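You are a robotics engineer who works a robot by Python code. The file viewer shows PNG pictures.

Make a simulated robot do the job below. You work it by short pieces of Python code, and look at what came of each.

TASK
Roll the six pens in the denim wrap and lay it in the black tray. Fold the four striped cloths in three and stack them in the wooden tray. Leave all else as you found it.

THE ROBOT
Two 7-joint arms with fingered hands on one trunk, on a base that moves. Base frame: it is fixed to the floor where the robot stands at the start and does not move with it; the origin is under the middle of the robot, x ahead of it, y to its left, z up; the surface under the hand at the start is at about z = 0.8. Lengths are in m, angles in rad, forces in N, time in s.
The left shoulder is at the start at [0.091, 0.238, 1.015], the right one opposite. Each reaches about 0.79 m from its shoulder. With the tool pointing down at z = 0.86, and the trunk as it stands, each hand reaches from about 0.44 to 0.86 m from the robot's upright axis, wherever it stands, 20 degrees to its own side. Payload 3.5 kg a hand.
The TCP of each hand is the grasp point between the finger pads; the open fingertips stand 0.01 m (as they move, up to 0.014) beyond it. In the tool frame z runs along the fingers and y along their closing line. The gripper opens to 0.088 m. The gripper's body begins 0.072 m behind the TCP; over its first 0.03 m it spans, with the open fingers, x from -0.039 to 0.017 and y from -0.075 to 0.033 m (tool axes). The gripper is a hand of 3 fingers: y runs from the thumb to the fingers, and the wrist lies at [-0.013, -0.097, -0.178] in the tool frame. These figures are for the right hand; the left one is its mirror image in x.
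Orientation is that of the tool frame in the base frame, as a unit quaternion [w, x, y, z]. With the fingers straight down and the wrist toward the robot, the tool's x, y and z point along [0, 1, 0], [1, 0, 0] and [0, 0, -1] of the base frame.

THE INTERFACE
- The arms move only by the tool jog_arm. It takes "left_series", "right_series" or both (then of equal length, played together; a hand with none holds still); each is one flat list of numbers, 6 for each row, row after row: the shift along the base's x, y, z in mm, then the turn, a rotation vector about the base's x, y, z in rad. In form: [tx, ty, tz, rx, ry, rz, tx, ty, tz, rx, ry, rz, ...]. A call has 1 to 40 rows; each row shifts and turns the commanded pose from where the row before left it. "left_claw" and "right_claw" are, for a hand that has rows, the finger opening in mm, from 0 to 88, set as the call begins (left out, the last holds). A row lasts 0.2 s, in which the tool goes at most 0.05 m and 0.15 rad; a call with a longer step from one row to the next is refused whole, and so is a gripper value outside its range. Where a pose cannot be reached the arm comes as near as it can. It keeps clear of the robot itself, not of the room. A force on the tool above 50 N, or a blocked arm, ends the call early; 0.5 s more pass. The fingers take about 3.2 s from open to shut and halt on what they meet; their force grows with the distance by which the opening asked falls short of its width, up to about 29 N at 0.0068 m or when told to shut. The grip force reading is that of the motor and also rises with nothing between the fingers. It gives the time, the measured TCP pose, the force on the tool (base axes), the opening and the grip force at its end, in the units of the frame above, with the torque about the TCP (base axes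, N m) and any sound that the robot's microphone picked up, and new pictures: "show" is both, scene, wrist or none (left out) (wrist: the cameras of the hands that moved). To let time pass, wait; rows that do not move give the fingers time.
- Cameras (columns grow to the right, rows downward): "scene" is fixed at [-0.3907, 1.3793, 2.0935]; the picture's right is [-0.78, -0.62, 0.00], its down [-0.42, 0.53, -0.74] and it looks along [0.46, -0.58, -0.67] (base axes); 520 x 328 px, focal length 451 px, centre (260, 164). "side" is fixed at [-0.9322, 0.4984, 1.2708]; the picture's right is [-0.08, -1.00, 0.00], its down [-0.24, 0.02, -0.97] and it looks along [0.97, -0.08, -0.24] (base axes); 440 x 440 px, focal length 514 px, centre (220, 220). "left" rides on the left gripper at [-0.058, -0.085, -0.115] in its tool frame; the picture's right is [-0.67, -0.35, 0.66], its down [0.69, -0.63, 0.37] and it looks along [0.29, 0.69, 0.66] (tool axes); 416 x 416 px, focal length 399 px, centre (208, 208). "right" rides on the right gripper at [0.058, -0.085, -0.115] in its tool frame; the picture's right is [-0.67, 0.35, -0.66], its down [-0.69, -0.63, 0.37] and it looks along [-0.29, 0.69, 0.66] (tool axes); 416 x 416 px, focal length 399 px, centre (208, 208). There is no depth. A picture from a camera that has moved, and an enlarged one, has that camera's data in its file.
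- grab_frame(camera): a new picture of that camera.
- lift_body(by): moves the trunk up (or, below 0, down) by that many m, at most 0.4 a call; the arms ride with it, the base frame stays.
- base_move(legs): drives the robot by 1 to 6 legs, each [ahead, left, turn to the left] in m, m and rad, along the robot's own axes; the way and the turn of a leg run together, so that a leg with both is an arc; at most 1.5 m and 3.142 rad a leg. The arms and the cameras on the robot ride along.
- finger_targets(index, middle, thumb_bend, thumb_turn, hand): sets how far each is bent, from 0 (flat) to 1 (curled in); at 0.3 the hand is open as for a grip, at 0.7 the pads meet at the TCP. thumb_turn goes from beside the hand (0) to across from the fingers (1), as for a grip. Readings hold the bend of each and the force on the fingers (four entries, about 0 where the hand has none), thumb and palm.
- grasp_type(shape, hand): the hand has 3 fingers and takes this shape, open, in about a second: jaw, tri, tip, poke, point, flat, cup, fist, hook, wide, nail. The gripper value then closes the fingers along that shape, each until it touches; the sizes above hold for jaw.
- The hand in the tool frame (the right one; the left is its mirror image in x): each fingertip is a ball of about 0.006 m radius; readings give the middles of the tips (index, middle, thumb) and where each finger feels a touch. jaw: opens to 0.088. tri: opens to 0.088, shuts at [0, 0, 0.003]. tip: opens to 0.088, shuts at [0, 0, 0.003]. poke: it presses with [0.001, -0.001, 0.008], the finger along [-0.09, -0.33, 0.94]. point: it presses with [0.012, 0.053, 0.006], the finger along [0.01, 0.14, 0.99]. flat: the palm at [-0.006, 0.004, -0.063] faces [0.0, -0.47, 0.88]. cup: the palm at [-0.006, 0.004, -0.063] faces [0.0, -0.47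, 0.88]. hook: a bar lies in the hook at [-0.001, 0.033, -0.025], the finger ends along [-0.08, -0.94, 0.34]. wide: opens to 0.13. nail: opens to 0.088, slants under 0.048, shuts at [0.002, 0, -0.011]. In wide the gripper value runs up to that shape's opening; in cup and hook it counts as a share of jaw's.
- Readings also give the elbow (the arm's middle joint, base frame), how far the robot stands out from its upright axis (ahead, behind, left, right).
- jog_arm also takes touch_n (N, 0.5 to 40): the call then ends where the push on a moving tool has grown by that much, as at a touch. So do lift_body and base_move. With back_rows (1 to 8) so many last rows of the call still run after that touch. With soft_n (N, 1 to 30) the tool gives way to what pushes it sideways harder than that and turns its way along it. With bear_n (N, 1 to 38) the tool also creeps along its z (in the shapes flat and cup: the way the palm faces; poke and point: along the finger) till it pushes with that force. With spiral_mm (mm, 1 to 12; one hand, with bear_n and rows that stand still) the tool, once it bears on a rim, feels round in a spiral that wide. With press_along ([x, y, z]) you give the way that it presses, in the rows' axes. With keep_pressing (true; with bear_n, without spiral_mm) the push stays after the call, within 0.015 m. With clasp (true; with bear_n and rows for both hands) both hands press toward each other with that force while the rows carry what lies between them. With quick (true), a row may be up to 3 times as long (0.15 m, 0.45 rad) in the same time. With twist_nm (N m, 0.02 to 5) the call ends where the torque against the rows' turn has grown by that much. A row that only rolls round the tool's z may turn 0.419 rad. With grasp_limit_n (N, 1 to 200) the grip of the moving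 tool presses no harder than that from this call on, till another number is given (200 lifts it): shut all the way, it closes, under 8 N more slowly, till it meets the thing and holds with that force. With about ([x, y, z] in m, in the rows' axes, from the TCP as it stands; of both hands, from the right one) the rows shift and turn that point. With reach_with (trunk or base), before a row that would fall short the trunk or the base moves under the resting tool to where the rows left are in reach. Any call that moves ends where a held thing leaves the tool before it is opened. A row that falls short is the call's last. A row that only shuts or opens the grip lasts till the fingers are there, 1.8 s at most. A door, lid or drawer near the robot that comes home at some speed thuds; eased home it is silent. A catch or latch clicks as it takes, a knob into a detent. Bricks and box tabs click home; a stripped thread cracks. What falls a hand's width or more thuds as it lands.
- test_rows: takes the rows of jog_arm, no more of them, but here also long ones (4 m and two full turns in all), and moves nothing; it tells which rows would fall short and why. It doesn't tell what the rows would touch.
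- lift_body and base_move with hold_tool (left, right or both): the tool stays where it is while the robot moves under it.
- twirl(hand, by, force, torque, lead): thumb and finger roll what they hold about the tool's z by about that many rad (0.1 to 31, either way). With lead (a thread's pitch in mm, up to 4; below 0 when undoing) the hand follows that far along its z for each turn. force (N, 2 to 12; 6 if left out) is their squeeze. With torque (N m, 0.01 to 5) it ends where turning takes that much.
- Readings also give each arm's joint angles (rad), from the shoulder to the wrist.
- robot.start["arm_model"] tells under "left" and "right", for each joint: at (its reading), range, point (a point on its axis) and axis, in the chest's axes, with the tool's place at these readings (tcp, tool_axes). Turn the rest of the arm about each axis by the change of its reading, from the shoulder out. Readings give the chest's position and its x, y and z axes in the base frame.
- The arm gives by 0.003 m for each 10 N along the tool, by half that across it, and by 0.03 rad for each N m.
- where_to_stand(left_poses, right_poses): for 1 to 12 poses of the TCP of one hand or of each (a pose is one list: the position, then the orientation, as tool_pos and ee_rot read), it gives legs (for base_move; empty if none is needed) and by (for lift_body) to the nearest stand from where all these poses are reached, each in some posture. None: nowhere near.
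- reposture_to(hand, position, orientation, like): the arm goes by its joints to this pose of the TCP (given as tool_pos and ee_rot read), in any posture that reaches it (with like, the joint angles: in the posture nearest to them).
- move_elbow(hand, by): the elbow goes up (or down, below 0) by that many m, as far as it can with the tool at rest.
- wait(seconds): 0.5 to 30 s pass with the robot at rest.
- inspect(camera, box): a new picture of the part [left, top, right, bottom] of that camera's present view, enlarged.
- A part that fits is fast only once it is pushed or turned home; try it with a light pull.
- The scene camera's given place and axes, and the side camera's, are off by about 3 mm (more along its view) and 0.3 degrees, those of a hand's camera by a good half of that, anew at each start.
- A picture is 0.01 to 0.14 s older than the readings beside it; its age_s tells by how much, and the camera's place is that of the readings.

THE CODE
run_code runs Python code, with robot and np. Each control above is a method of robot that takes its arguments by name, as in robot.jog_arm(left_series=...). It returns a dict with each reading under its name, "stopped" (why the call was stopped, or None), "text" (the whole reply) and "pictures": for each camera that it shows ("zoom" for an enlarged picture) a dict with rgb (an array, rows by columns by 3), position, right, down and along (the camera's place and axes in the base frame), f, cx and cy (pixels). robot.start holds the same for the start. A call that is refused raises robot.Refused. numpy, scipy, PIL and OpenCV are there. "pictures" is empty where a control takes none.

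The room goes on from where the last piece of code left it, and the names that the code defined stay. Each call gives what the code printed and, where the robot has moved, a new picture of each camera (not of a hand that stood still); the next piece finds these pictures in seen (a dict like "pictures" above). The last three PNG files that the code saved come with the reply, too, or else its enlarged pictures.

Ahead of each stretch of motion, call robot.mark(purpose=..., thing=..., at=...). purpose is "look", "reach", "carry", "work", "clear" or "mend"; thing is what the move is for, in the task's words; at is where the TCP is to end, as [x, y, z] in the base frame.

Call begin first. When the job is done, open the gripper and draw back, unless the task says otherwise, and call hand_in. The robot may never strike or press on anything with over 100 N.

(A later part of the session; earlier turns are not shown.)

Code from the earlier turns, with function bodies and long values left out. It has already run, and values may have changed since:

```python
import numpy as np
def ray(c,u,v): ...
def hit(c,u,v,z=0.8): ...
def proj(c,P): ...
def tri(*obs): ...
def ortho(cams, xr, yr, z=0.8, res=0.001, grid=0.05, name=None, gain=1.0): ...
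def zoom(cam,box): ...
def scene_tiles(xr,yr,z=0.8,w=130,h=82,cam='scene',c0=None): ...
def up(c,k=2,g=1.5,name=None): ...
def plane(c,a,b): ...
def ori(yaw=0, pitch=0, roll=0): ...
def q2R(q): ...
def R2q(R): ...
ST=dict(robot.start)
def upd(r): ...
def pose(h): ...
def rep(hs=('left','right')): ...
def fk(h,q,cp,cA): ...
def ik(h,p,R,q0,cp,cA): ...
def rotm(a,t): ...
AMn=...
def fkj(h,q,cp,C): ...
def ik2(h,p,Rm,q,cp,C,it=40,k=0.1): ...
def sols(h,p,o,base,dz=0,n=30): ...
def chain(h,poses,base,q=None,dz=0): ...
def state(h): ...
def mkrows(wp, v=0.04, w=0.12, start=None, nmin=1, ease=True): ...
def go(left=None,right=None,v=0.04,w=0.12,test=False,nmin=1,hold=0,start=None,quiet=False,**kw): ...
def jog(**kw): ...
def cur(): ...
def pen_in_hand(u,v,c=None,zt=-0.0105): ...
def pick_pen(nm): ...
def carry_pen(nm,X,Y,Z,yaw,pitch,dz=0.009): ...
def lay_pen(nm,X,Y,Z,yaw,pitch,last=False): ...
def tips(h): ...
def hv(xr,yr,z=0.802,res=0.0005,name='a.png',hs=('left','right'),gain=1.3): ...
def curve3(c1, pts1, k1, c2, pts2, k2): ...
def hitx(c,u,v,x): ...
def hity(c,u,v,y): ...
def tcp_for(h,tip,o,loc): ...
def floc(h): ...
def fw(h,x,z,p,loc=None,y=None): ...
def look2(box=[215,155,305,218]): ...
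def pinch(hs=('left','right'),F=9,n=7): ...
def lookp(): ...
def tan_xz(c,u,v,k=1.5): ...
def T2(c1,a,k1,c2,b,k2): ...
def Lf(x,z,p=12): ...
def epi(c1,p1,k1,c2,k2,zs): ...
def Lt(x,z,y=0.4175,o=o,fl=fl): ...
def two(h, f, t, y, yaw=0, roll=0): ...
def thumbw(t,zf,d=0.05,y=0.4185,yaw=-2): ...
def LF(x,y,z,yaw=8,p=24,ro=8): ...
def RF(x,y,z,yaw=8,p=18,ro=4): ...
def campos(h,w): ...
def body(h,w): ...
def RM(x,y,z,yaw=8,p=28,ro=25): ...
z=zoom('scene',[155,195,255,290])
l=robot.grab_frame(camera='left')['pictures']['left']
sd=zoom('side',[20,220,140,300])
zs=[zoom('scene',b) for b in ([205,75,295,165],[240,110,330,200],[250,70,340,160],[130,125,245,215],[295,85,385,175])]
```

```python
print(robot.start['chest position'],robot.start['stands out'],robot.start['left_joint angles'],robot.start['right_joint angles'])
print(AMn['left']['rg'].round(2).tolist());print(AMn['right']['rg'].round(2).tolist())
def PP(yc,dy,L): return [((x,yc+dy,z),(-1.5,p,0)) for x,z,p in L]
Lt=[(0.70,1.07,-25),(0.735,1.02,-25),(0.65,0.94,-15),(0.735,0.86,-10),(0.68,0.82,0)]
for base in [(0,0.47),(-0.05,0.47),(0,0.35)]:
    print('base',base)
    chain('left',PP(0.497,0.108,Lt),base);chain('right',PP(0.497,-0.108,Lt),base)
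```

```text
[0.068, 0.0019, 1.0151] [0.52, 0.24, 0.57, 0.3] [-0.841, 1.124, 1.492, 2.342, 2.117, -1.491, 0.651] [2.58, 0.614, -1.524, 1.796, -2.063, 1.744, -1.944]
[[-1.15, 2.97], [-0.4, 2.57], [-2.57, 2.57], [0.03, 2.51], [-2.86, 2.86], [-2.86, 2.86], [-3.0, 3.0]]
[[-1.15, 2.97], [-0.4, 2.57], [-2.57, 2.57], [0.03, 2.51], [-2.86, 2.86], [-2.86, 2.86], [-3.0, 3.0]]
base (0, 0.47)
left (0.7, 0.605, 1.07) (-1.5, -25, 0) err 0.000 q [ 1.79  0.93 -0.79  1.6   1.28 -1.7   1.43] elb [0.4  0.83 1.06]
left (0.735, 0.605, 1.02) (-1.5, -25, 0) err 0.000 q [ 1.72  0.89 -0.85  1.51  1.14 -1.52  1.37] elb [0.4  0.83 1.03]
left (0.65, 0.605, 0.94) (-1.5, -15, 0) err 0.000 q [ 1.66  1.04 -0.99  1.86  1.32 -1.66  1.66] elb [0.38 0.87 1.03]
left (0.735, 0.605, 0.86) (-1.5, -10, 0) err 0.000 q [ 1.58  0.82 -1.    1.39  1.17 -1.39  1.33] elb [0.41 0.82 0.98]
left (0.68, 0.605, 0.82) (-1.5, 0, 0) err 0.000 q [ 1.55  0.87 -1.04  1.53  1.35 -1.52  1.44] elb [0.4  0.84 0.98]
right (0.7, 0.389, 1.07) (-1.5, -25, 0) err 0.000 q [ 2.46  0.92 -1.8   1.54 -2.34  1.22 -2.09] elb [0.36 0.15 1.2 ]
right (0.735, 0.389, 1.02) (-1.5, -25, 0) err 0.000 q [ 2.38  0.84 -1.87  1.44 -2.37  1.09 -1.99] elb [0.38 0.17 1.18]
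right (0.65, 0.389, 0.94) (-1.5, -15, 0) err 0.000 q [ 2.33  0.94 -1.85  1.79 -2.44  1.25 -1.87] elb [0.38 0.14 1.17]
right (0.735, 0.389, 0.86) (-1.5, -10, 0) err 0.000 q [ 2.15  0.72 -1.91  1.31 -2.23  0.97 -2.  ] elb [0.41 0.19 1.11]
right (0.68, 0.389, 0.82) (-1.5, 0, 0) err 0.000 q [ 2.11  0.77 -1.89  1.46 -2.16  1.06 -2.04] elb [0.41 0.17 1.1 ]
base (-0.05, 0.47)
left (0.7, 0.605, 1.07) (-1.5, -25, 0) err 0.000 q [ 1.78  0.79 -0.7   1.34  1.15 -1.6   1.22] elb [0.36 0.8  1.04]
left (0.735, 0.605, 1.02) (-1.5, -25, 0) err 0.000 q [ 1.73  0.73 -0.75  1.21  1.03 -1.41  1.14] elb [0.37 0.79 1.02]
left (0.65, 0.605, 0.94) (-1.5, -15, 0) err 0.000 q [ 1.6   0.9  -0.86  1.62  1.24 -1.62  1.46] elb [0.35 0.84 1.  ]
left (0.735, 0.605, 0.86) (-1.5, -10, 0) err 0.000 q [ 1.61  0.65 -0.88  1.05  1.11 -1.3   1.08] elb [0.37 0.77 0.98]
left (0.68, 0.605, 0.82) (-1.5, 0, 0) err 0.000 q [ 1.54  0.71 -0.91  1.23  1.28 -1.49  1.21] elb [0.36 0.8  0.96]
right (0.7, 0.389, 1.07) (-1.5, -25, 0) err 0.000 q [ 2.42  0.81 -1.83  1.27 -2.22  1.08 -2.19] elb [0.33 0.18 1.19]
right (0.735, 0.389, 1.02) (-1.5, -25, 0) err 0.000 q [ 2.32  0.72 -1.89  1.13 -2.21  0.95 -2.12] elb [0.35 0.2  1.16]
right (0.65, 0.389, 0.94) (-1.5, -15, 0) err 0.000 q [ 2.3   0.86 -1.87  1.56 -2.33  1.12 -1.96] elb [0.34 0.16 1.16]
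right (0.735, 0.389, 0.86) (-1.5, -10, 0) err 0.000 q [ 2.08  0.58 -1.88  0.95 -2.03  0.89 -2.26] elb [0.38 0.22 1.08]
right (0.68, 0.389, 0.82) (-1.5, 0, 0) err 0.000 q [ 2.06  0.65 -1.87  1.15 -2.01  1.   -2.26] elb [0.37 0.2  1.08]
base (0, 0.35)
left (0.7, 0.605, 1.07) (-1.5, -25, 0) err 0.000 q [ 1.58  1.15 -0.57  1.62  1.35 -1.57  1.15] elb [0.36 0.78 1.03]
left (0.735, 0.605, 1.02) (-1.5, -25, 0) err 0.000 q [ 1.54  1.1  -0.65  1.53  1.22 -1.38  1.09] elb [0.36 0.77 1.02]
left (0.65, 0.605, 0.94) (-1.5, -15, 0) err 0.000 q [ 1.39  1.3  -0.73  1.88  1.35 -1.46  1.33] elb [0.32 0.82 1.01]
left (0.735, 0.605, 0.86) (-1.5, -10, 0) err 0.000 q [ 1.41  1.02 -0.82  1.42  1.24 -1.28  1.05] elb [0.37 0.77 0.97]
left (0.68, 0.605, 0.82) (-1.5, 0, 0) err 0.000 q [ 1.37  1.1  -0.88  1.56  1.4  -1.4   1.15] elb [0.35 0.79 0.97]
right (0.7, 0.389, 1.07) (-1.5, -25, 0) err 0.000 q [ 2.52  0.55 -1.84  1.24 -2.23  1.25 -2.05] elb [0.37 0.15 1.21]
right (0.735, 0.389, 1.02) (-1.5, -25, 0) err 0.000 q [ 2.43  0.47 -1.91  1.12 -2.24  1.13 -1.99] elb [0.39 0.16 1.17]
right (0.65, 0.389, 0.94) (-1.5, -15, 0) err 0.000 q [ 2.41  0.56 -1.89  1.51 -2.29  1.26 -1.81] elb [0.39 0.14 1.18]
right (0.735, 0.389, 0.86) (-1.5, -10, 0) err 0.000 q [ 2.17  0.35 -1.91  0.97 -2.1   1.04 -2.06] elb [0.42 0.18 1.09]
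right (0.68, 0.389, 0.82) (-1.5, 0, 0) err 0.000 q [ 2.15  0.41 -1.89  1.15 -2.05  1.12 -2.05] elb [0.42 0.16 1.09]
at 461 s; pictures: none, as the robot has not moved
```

```python
def drive(x,y,h=0.0,**kw):
    bx,by,bh=ST['robot x, y, heading'];d=np.array([x-bx,y-by]);c,s=np.cos(bh),np.sin(bh)
    dh=h-bh
    if abs(dh)<0.03: dh=0.0
    r=upd(robot.base_move(legs=[[float(c*d[0]+s*d[1]),float(-s*d[0]+c*d[1]),float(dh)]],**kw));rep();return r
chain('left',[((0.366,0.263,0.812),(-9,0,0)),((0.45,0.27,0.95),(-5,-10,0)),((0.52,0.27,1.07),(-1.5,-22,0))],(-0.1945,0.17))
chain('right',[((0.332,0.049,0.812),(-9,0,0)),((0.43,0.05,0.95),(-5,-10,0)),((0.515,0.054,1.07),(-1.5,-22,0))],(-0.1945,0.17))
robot.mark(purpose='reach',thing='orange striped cloth',at=[0.366,0.263,0.84])
drive(-0.1945,0.17)
go(left=[(0.366,0.263,0.84,-9,0,0)],right=[(0.332,0.049,0.84,-9,0,0)],left_claw=30,right_claw=30,v=0.02,nmin=9,grasp_limit_n=13)
hv((0.27,0.43),(0.0,0.33),res=0.0005)
z=zoom('scene',[155,195,255,290]);up(z,2.2,1.9,'b.png')
sd=zoom('side',[20,220,140,300]);up(sd,2.2,2.2,'c.png')
```

```text
left (0.366, 0.263, 0.812) (-9, 0, 0) err 0.000 q [ 1.47  0.95 -1.06  2.03  1.36 -1.71  1.75] elb [0.19 0.56 0.97]
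left (0.45, 0.27, 0.95) (-5, -10, 0) err 0.000 q [ 1.79  0.98 -1.08  1.77  1.47 -1.65  1.62] elb [0.2  0.55 1.05]
left (0.52, 0.27, 1.07) (-1.5, -22, 0) err 0.000 q [ 1.95  0.87 -0.99  1.45  1.35 -1.62  1.45] elb [0.21 0.5  1.09]
right (0.332, 0.049, 0.812) (-9, 0, 0) err 0.000 q [ 2.17  1.03 -1.91  2.18 -2.55  1.42 -1.59] elb [ 0.18 -0.19  1.13]
right (0.43, 0.05, 0.95) (-5, -10, 0) err 0.000 q [ 2.33  1.07 -1.79  1.87 -2.36  1.35 -1.99] elb [ 0.16 -0.2   1.17]
right (0.515, 0.054, 1.07) (-1.5, -22, 0) err 0.000 q [ 2.43  0.98 -1.78  1.49 -2.26  1.19 -2.22] elb [ 0.16 -0.17  1.19]
t 463.2 stopped: None base [-0.1936, 0.1678, 0.013] chest [-0.1219, 0.1614, 1.0125]
  left [0.3606 0.2554 0.8997] ypr [-2.8 -0.4  0.1] F [1.3, 0.9, -1.5] w 0.0803 g 0.0 ff [0.1, 0.1, 0.1, 0.0, 0.1, 0.1] elb [0.199, 0.542, 0.992] q [1.578, 0.906, -0.852, 2.053, 1.7, -2.128, 1.99]
  right [ 0.3218 -0.058   0.8978] ypr [4.2 7.3 8.3] F [0.6, -3.6, 0.4] w 0.044 g 0.2 ff [0.0, 0.0, 0.0, 0.0, 0.0, 0.0] elb [0.067, -0.319, 1.133] q [2.253, 1.614, -1.808, 2.211, -1.977, 1.152, -2.332]
t 466.1 stopped: None base [-0.1936, 0.168, 0.013] chest [-0.1216, 0.1633, 1.0124]
  left [0.3657 0.2635 0.8394] ypr [-9.  -0.  -0.2] F [0.8, 0.6, -1.9] w 0.03 g 0.1 ff [0.0, 0.0, 0.0, 0.0, 0.0, 0.0] elb [0.183, 0.555, 0.941] q [1.379, 0.89, -0.819, 2.059, 1.471, -1.944, 1.742]
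  right [0.3316 0.0495 0.8401] ypr [-8.8 -0.  -0.2] F [0.9, -0.2, -1.1] w 0.0296 g 0.0 ff [0.0, 0.0, 0.0, 0.0, 0.1, 0.1] elb [0.182, -0.205, 1.14] q [2.218, 1.07, -1.836, 2.217, -2.491, 1.503, -1.667]
at 466 s; pictures: scene, right, left, side, a.png, b.png, c.png
```

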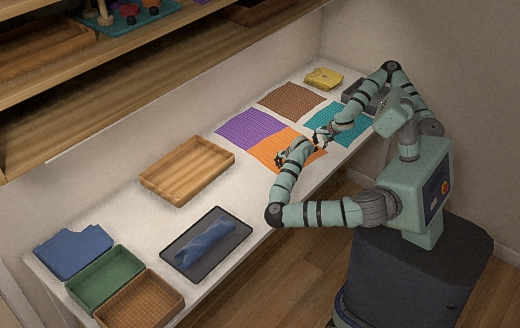

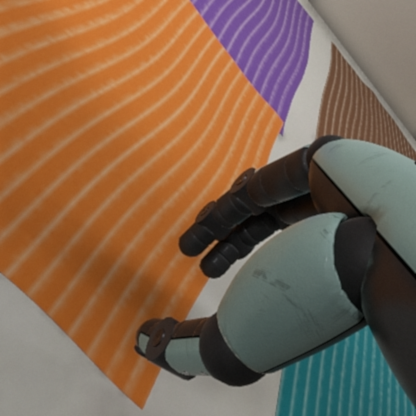

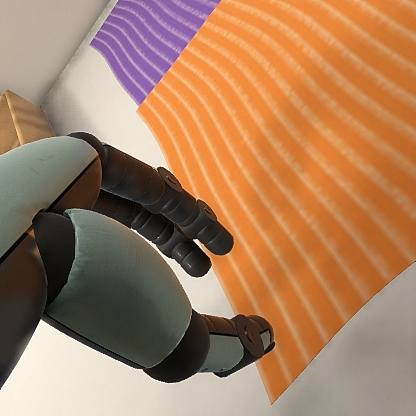

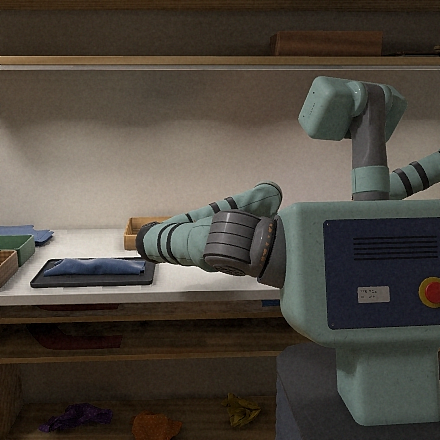

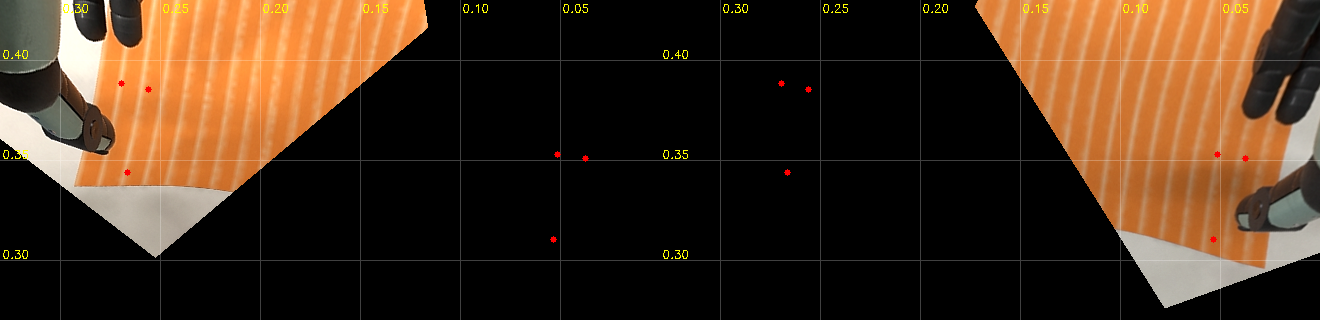

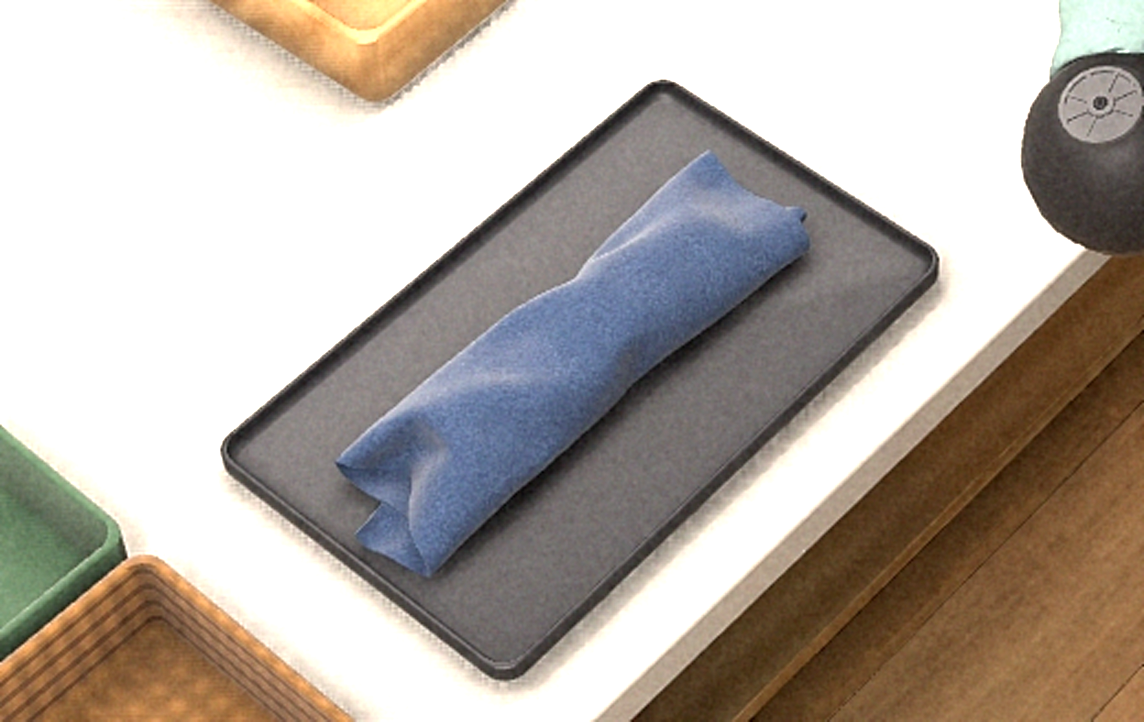

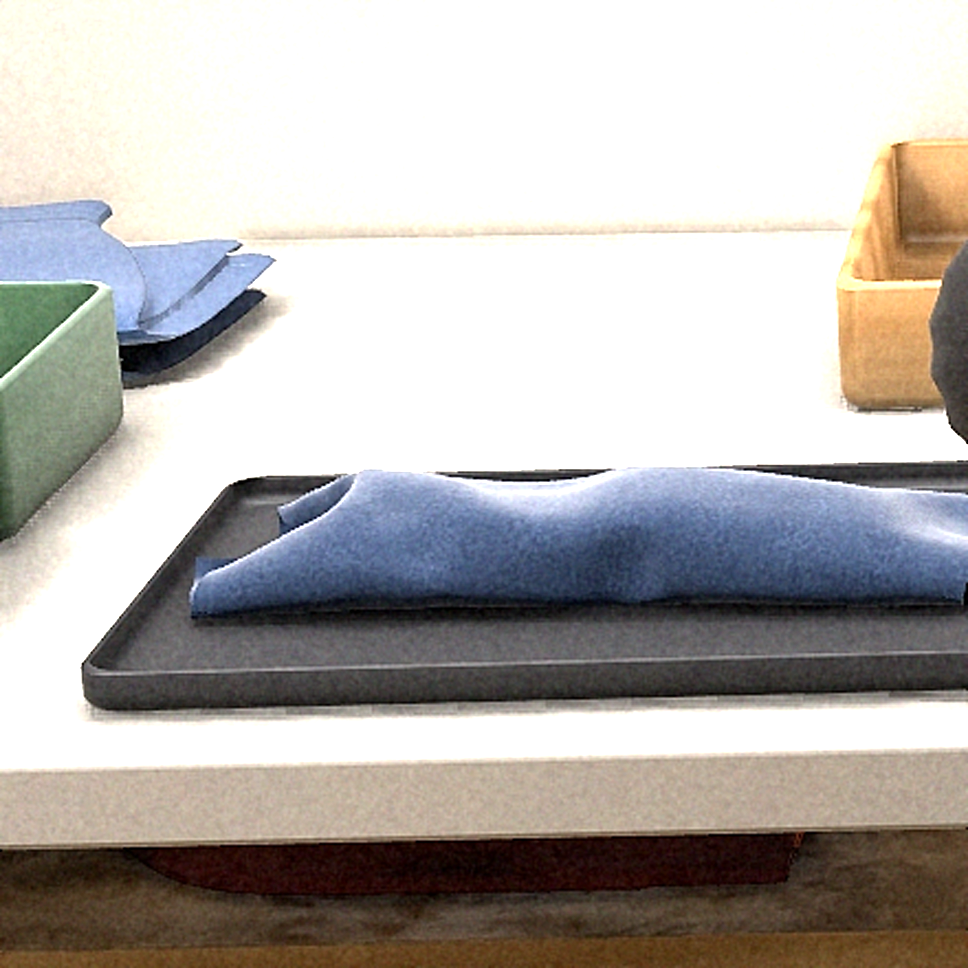

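```python
robot.mark(purpose='reach',thing='orange striped cloth',at=[0.364,0.262,0.81])
go(left=[(0.364,0.262,0.8125,-9,0,0)],right=[(0.329,0.048,0.8115,-9,0,0)],v=0.01)
pinch(F=8,n=6)
rep()
z,l,r_=look2([240,115,330,190])
```

```text
t 467.2 stopped: None base [-0.1936, 0.168, 0.013] chest [-0.1215, 0.1633, 1.0124]
  left [0.364  0.2621 0.8126] ypr [-9.  -0.  -0.2] F [0.4, -0.6, -0.8] w 0.03 g 0.0 ff [0.1, 0.0, 0.1, 0.0, 0.0, 0.0] elb [0.177, 0.555, 0.923] q [1.321, 0.871, -0.841, 2.061, 1.381, -1.902, 1.724]
  right [0.3295 0.0476 0.8115] ypr [-9.3  0.1 -0.2] F [-0.6, -1.5, -1.9] w 0.0296 g 0.1 ff [0.1, 0.0, 0.1, 0.1, 0.0, 0.0] elb [0.191, -0.202, 1.125] q [2.159, 1.04, -1.866, 2.22, -2.573, 1.499, -1.6]
left pressed [[0.3832, 0.2542, 0.8087], [0.3856, 0.2676, 0.8077], [0.3416, 0.2651, 0.8097]] [1.3, 1.2, 11.1]
right pressed [[0.3503, 0.0506, 0.8069], [0.3482, 0.0365, 0.8065], [0.3077, 0.0518, 0.8074]] [-0.1, -4.7, 9.0]
left shut [[-0.007, 0.0001, 0.0029], [0.0101, 0.0002, 0.0042], [0.0008, -0.0095, 0.004]] [0.363  0.2611 0.8122] 0.0 13.0 None
right shut [[0.0064, 0.0004, 0.003], [-0.0083, 0.0015, 0.0033], [0.0004, -0.0079, 0.0033]] [0.3287 0.0489 0.8101] 0.0 12.8 None
t 471.7 stopped: None base [-0.1936, 0.168, 0.013] chest [-0.1246, 0.1629, 1.0128]
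  left [0.363  0.2611 0.8122] ypr [-8.9 -0.1 -0.2] F [0.7, -2.6, 8.1] w 0.0 g 13.0 ff [0.0, 0.0, 0.1, 0.0, 1.1, 0.0] elb [0.177, 0.554, 0.922] q [1.318, 0.866, -0.841, 2.054, 1.374, -1.895, 1.717]
  right [0.3287 0.0489 0.8101] ypr [-9.3  0.   0.2] F [-0.5, -1.4, 9.0] w 0.0 g 12.8 ff [0.1, 0.1, 0.0, 0.1, 2.8, 0.1] elb [0.192, -0.2, 1.122] q [2.15, 1.033, -1.866, 2.21, -2.578, 1.492, -1.595]
at 472 s; pictures: scene, right, left, side, b.png, c.png
```

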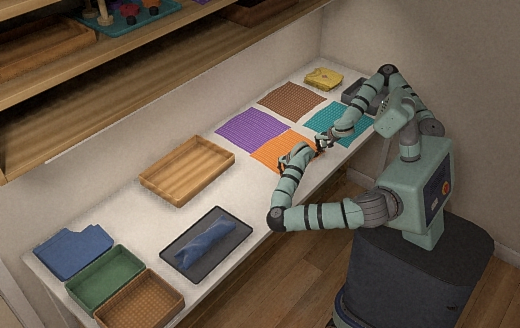

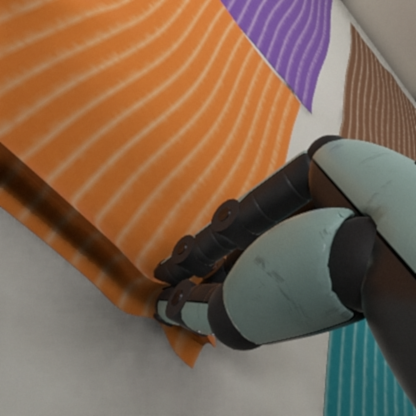

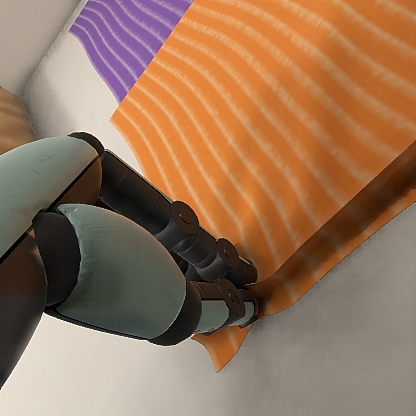

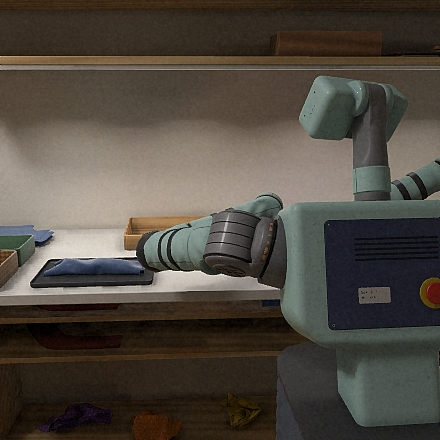

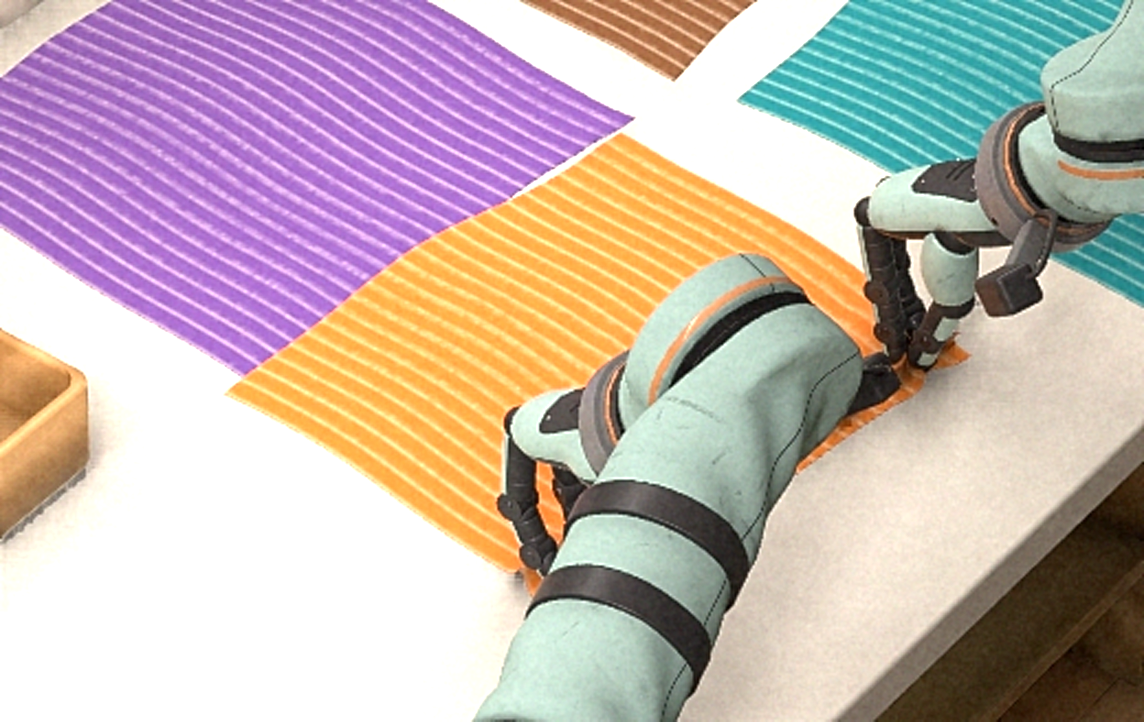

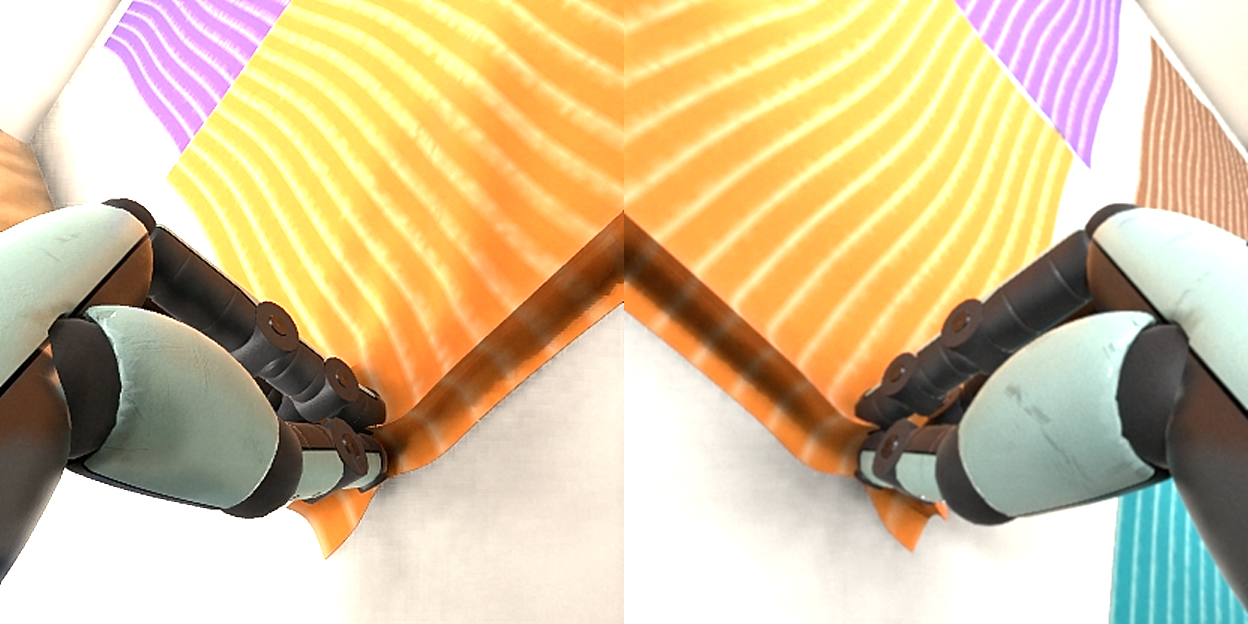

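```python
def pair(x,y,z,yaw=-1.5,p=0,sep=0.215,dz=0.0):
    a=np.radians(yaw);d=np.array([-np.sin(a),np.cos(a)])*sep/2
    return (x+d[0],y+d[1],z+dz,yaw,p,0),(x-d[0],y-d[1],z,yaw,p,0)
def go2(L,sep=0.215,**kw):
    P=[pair(*a,sep=sep) for a in L]
    return go(left=[p[0] for p in P],right=[p[1] for p in P],**kw)
L=[(0.348,0.155,0.835,-9,0),(0.385,0.152,0.92,-7,-6),(0.44,0.152,1.0,-4,-14),(0.485,0.155,1.075,-1.5,-20)]
go2(L,test=True)
robot.mark(purpose='carry',thing='orange striped cloth',at=[0.485,0.262,1.075])
go2(L,v=0.02,hold=2)
print(ST['left_fingertips'],ST['right_fingertips'])
z,l,r_=look2([235,80,345,190])
sd=zoom('side',[180,130,330,280]);up(sd,2.2,1.8,'a.png')
```

```text
9 rows: every row is in reach
left fingertips at the last pose, as now bent (base frame): [[0.49, 0.257, 1.068], [0.491, 0.274, 1.067], [0.482, 0.265, 1.064]]
right fingertips at the last pose, as now bent (base frame): [[0.485, 0.054, 1.068], [0.484, 0.037, 1.067], [0.476, 0.047, 1.065]]
t 475.8 stopped: None base [-0.1936, 0.168, 0.013] chest [-0.1209, 0.1632, 1.0119]
  left [0.4887 0.2631 1.071 ] ypr [ -1.5 -19.8   0.3] F [0.3, -1.5, -2.4] w 0.0 g 13.5 ff [0.0, 0.1, 0.1, 0.1, 0.1, 0.1] elb [0.22, 0.491, 1.0511] q [1.827, 0.784, -0.702, 1.571, 1.389, -1.962, 1.527]
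  right [0.4823 0.0474 1.0701] ypr [ -1.7 -19.9  -0.2] F [0.8, -0.3, -1.6] w 0.0 g 13.2 ff [0.1, 0.0, 0.1, 0.0, 0.0, 0.0] elb [0.155, -0.192, 1.196] q [2.457, 1.073, -1.71, 1.655, -2.3, 1.342, -2.239]
[[-0.0065, -0.001, 0.0024], [0.0099, -0.0008, 0.0029], [0.0008, -0.0095, 0.004]] [[0.0075, -0.0002, 0.0028], [-0.007, 0.0005, 0.0042], [0.0012, -0.0065, 0.0034]]
at 478 s; pictures: scene, right, left, side, b.png, c.png, a.png
```

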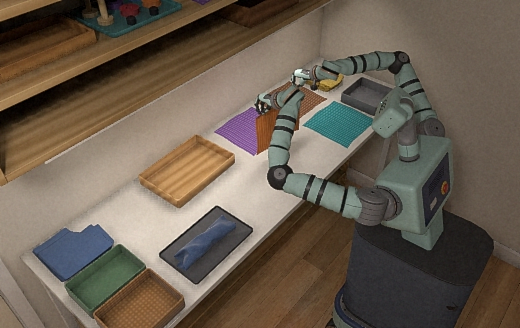

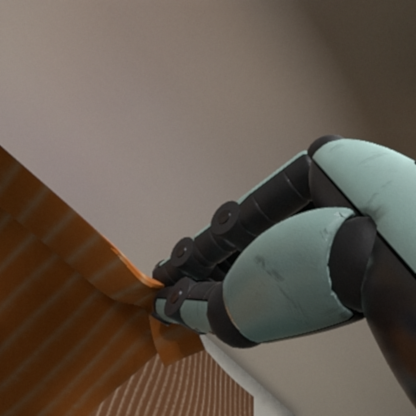

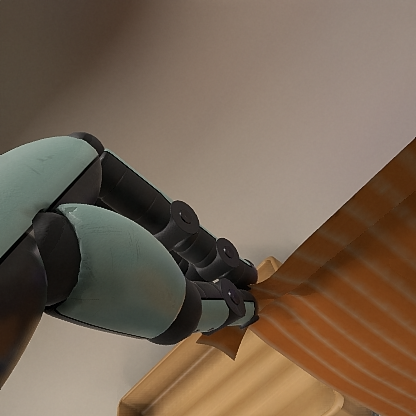

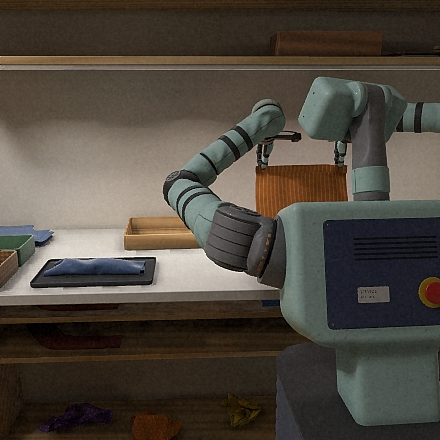

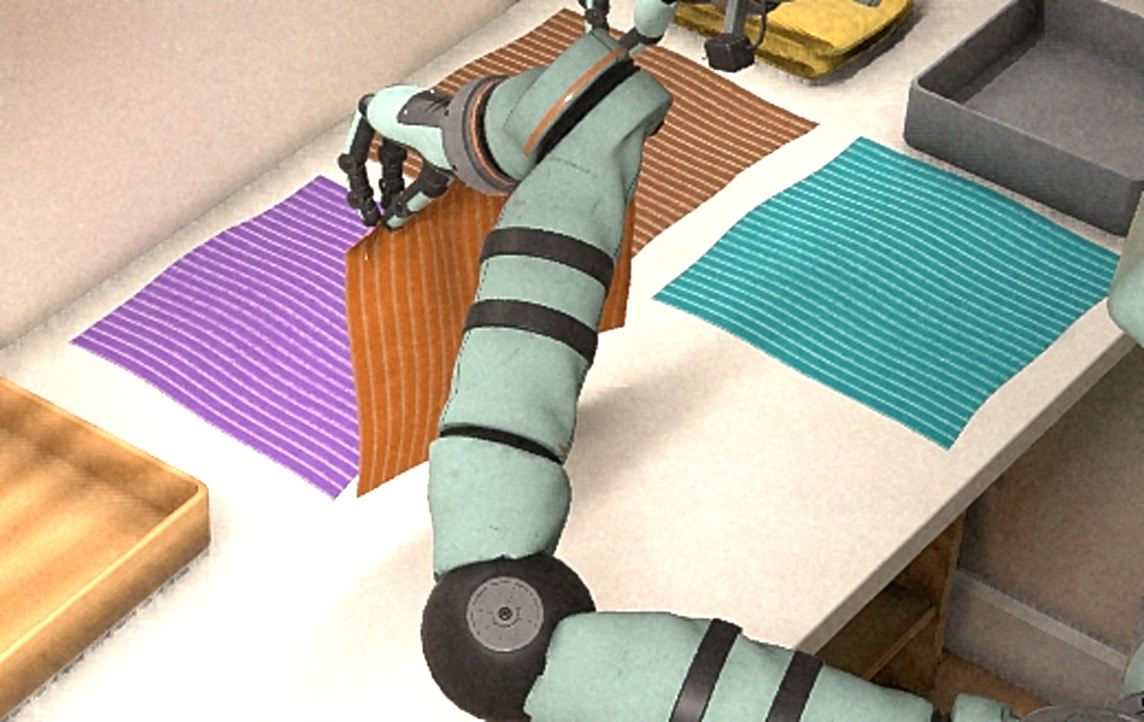

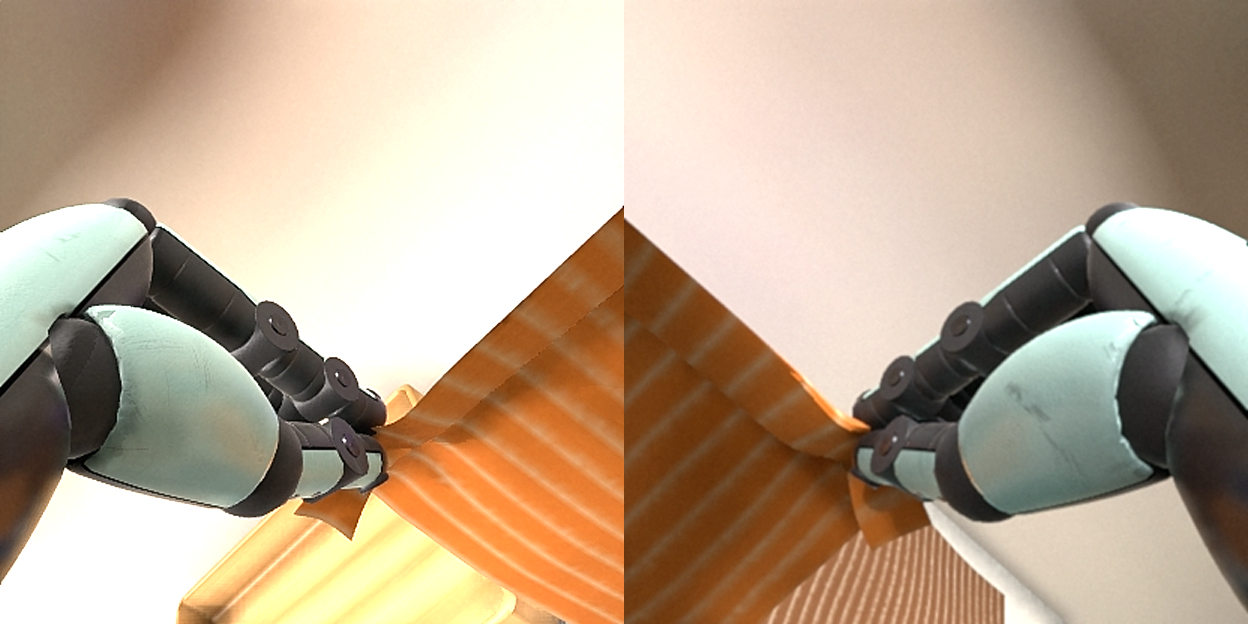

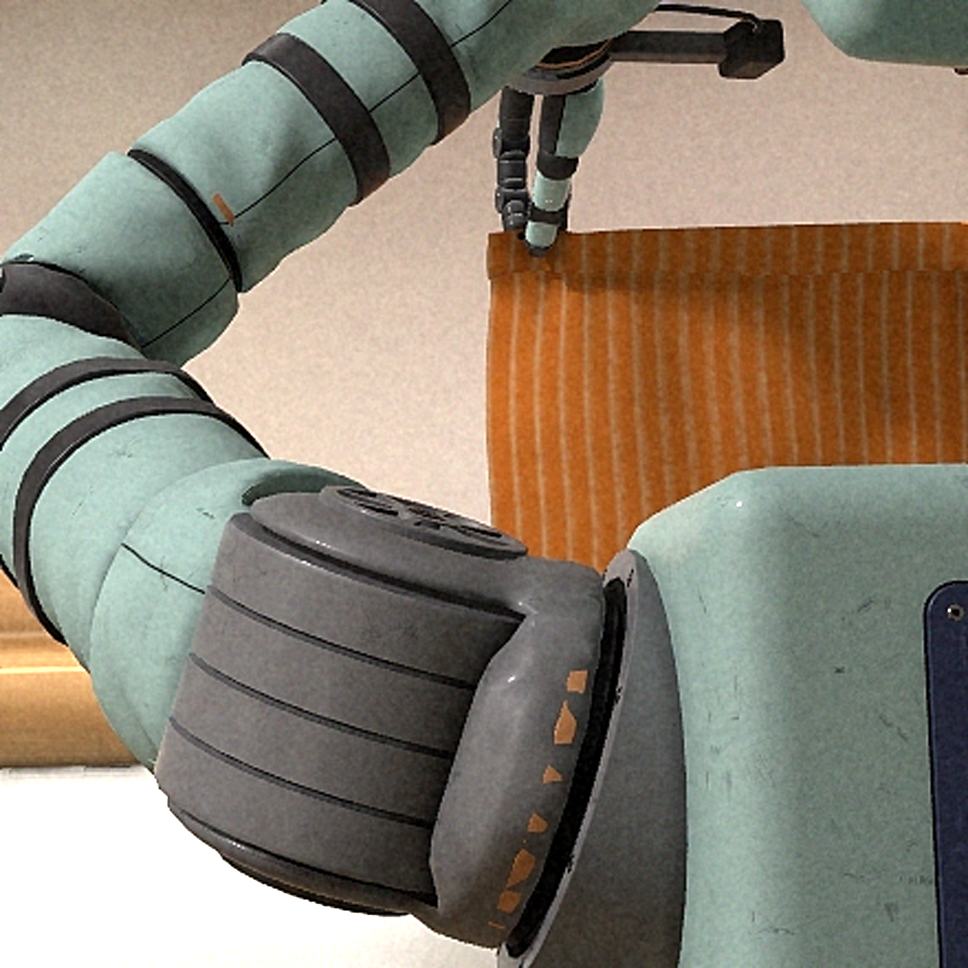

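```python
k=2.2
for p in [(358,497),(348,255),(625,323),(630,200)]:
    print(p,[hitx(z,p[0]/k,p[1]/k,x).round(3).tolist() for x in (0.48,0.49,0.50)])
for p in [(488,235),(490,278),(800,225),(800,272)]: print(p,hitx(sd,p[0]/k,p[1]/k,0.485).round(3))
zt=zoom('scene',[132,128,242,212]);up(zt,2.2,1.3,'a.png')
st=zoom('side',[115,200,215,260]);up(st,2.2,1.5,'b.png')
```

```text
(358, 497) [[0.48, 0.304, 0.875], [0.49, 0.292, 0.861], [0.5, 0.279, 0.847]]
(348, 255) [[0.48, 0.312, 1.067], [0.49, 0.3, 1.055], [0.5, 0.288, 1.043]]
(625, 323) [[0.48, 0.01, 0.832], [0.49, -0.006, 0.818], [0.5, -0.021, 0.803]]
(630, 200) [[0.48, 0.015, 0.939], [0.49, -0.001, 0.925], [0.5, -0.016, 0.912]]
(488, 235) [0.485 0.282 1.067]
(490, 278) [0.485 0.281 1.048]
(800, 225) [0.485 0.145 1.07 ]
(800, 272) [0.485 0.144 1.049]
at 478 s; pictures: a.png, b.png
```

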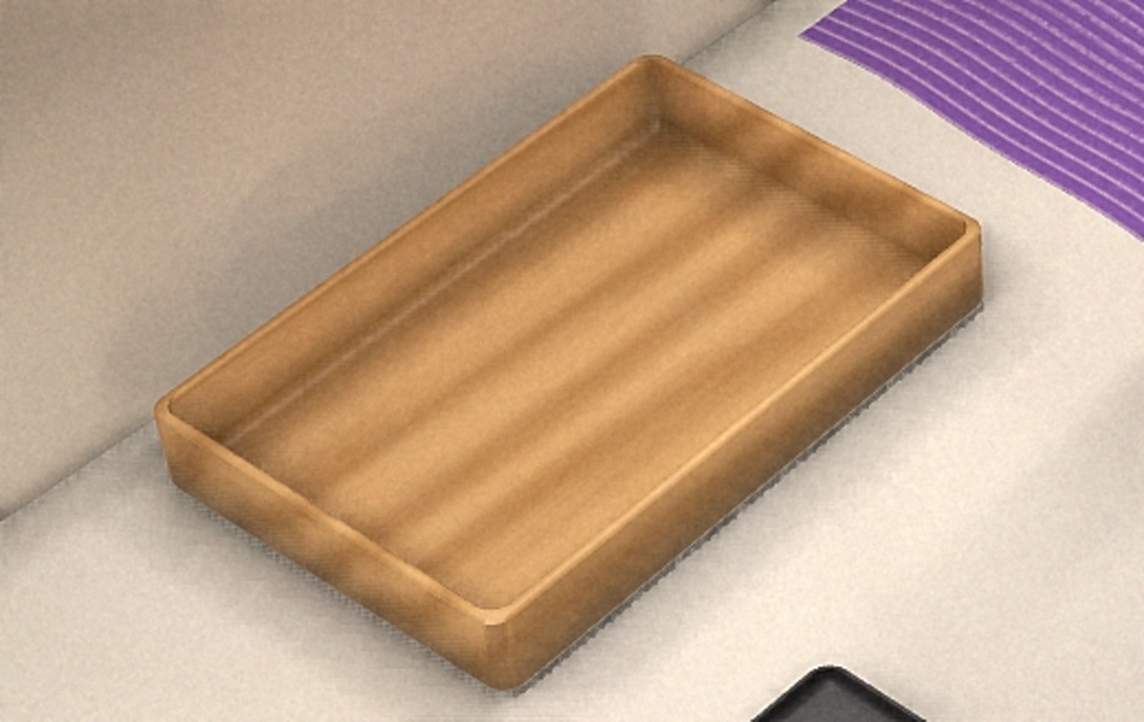

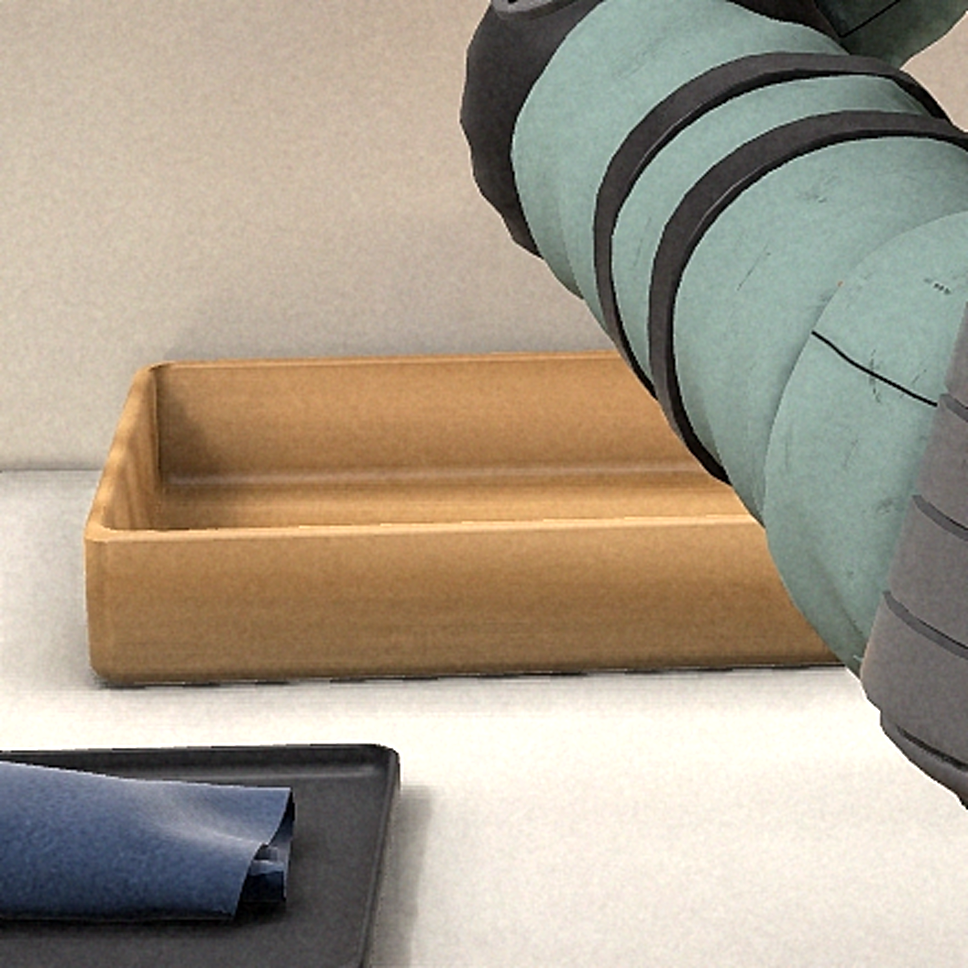

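```python
print('rim height', [hitx(st,500/k,v/k,0.572).round(3) for v in (523,530,676)])
for H in (0.85,):
    for p in [(650,56),(977,222),(495,618),(156,408)]: print('outer',hit(zt,p[0]/k,p[1]/k,H).round(3))
    for p in [(655,66),(964,229),(490,607),(170,408),(700,448),(400,240),(330,515),(800,140)]: print('inner',hit(zt,p[0]/k,p[1]/k,H).round(3))
for p in [(660,126),(245,437),(900,250)]: print('floor',[hit(zt,p[0]/k,p[1]/k,h_).round(3).tolist() for h_ in (0.804,0.808,0.812)])
print('floor side',hitx(st,400/k,480/k,0.795).round(3))
im=ortho(zt,(0.54,0.84),(0.28,0.71),z=0.85,res=0.0005,name='a.png',gain=1.3)
```

```text
rim height [array([0.572, 0.536, 0.852]), array([0.572, 0.537, 0.85 ]), array([0.572, 0.538, 0.802])]
outer [0.798 0.34  0.85 ]
outer [0.581 0.334 0.85 ]
outer [0.573 0.664 0.85 ]
outer [0.793 0.67  0.85 ]
inner [0.79  0.345 0.85 ]
inner [0.583 0.342 0.85 ]
inner [0.58  0.661 0.85 ]
inner [0.788 0.666 0.85 ]
inner [0.577 0.532 0.85 ]
inner [0.792 0.518 0.85 ]
inner [0.678 0.667 0.85 ]
inner [0.692 0.342 0.85 ]
floor [[0.796, 0.34, 0.804], [0.793, 0.344, 0.808], [0.789, 0.347, 0.812]]
floor [[0.788, 0.63, 0.804], [0.784, 0.632, 0.808], [0.781, 0.635, 0.812]]
floor [[0.634, 0.335, 0.804], [0.63, 0.338, 0.808], [0.627, 0.342, 0.812]]
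floor side [0.795 0.577 0.807]
at 478 s; pictures: a.png
```

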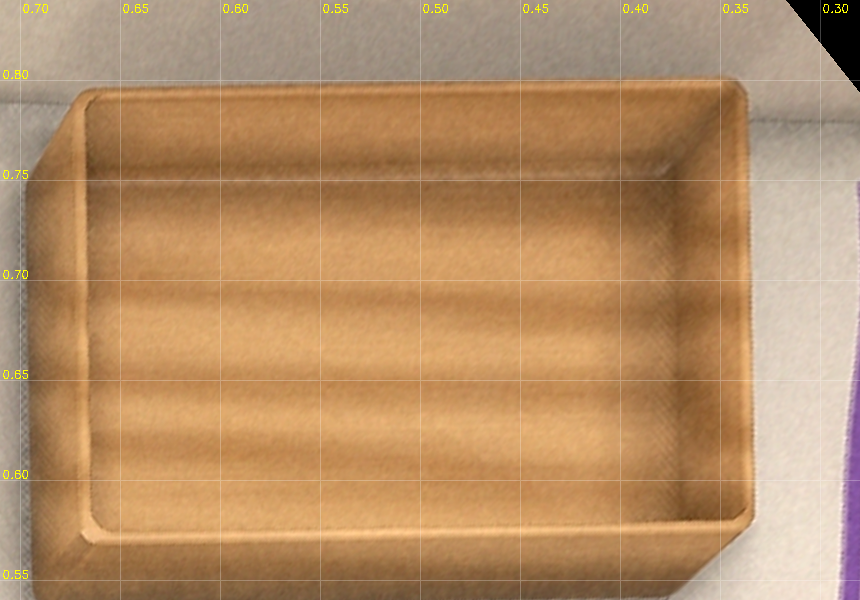

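```python
robot.mark(purpose='carry',thing='orange striped cloth',at=[0.735,0.61,1.05])
go2([(0.51,0.165,1.10,0,-26)],v=0.02)
drive(-0.02,0.49)
z=zoom('scene',[125,95,250,212]);up(z,2.2,1.5,'a.png')
```

```text
t 478.9 stopped: None base [-0.1936, 0.168, 0.013] chest [-0.1209, 0.1632, 1.0119]
  left [0.51   0.2726 1.0997] ypr [ -0.1 -26.   -0.1] F [0.4, -2.2, -2.1] w 0.0 g 12.8 ff [0.0, 0.1, 0.0, 0.1, 0.0, 0.1] elb [0.2201, 0.49, 1.057] q [1.847, 0.784, -0.686, 1.52, 1.257, -1.862, 1.45]
  right [0.5106 0.0574 1.1004] ypr [  0.4 -25.7  -0. ] F [-0.7, -1.0, -1.7] w 0.0 g 12.7 ff [0.0, 0.0, 0.0, 0.0, 0.1, 0.0] elb [0.162, -0.18, 1.196] q [2.447, 1.03, -1.684, 1.548, -2.337, 1.258, -2.251]
t 481.9 stopped: None base [-0.0151, 0.4914, 0.009] chest [0.0557, 0.4918, 1.0118]
  left [0.6874 0.6011 1.099 ] ypr [ -0.1 -26.   -0.1] F [-1.1, -2.3, -1.8] w 0.0 g 12.8 ff [0.0, 0.0, 0.1, 0.0, 0.0, 0.1] elb [0.396, 0.817, 1.057] q [1.847, 0.782, -0.686, 1.517, 1.255, -1.859, 1.447]
  right [0.6874 0.3856 1.0994] ypr [  0.3 -26.    0.1] F [1.0, 1.7, -2.3] w 0.0 g 12.6 ff [0.0, 0.1, 0.0, 0.0, 0.1, 0.0] elb [0.338, 0.147, 1.195] q [2.445, 1.031, -1.684, 1.553, -2.346, 1.255, -2.243]
at 482 s; pictures: scene, right, left, side, a.png
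```

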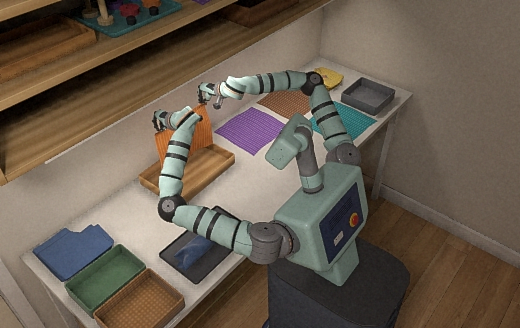

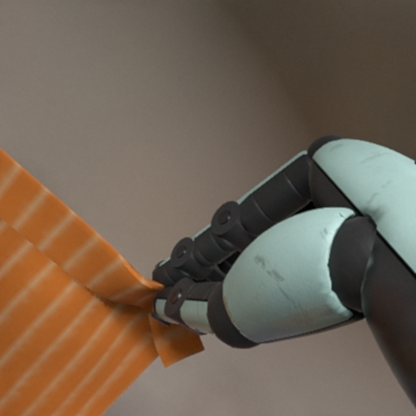

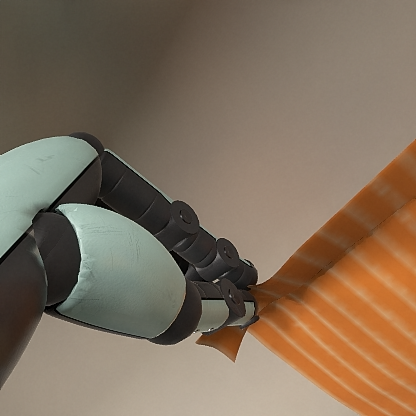

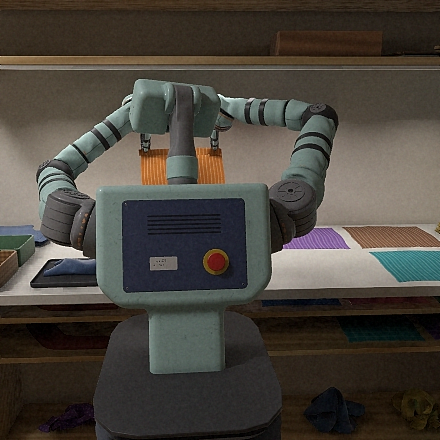

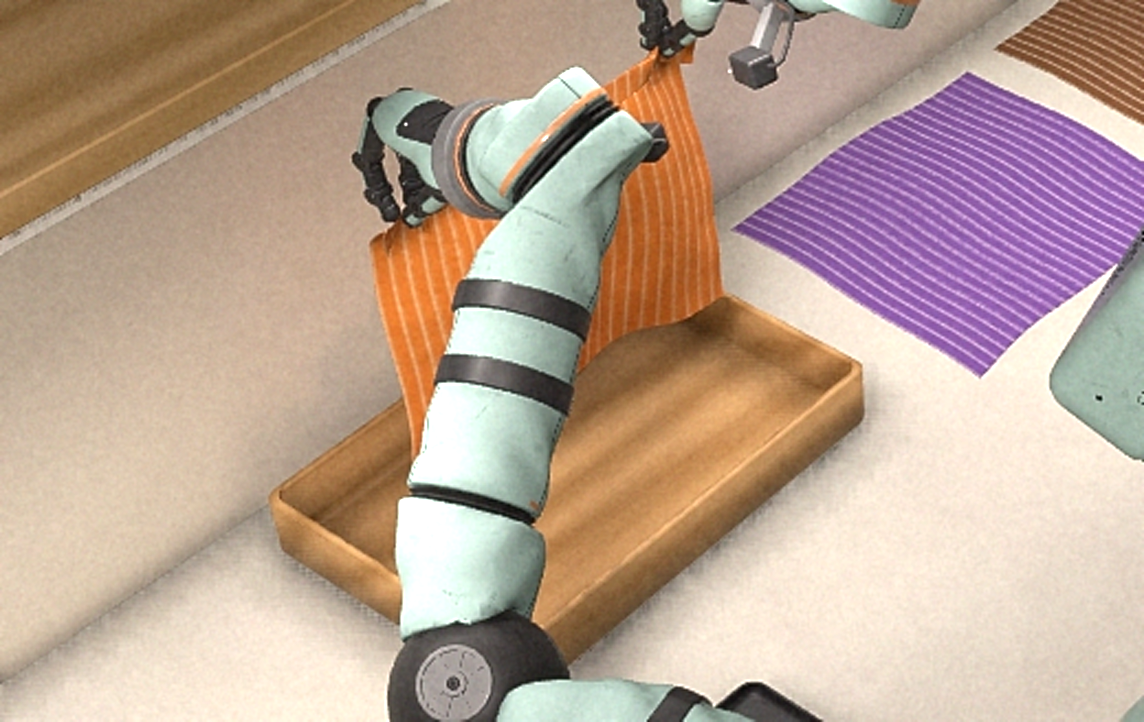

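```python
z=zoom('scene',[125,95,250,212]);up(z,2.2,1.5,'a.png')
rep()
```

```text
t 481.9 stopped: None base [-0.0151, 0.4914, 0.009] chest [0.0557, 0.4918, 1.0118]
  left [0.6874 0.6011 1.099 ] ypr [ -0.1 -26.   -0.1] F [-1.1, -2.3, -1.8] w 0.0 g 12.8 ff [0.0, 0.0, 0.1, 0.0, 0.0, 0.1] elb [0.396, 0.817, 1.057] q [1.847, 0.782, -0.686, 1.517, 1.255, -1.859, 1.447]
  right [0.6874 0.3856 1.0994] ypr [  0.3 -26.    0.1] F [1.0, 1.7, -2.3] w 0.0 g 12.6 ff [0.0, 0.1, 0.0, 0.0, 0.1, 0.0] elb [0.338, 0.147, 1.195] q [2.445, 1.031, -1.684, 1.553, -2.346, 1.255, -2.243]
at 483 s; pictures: a.png
```

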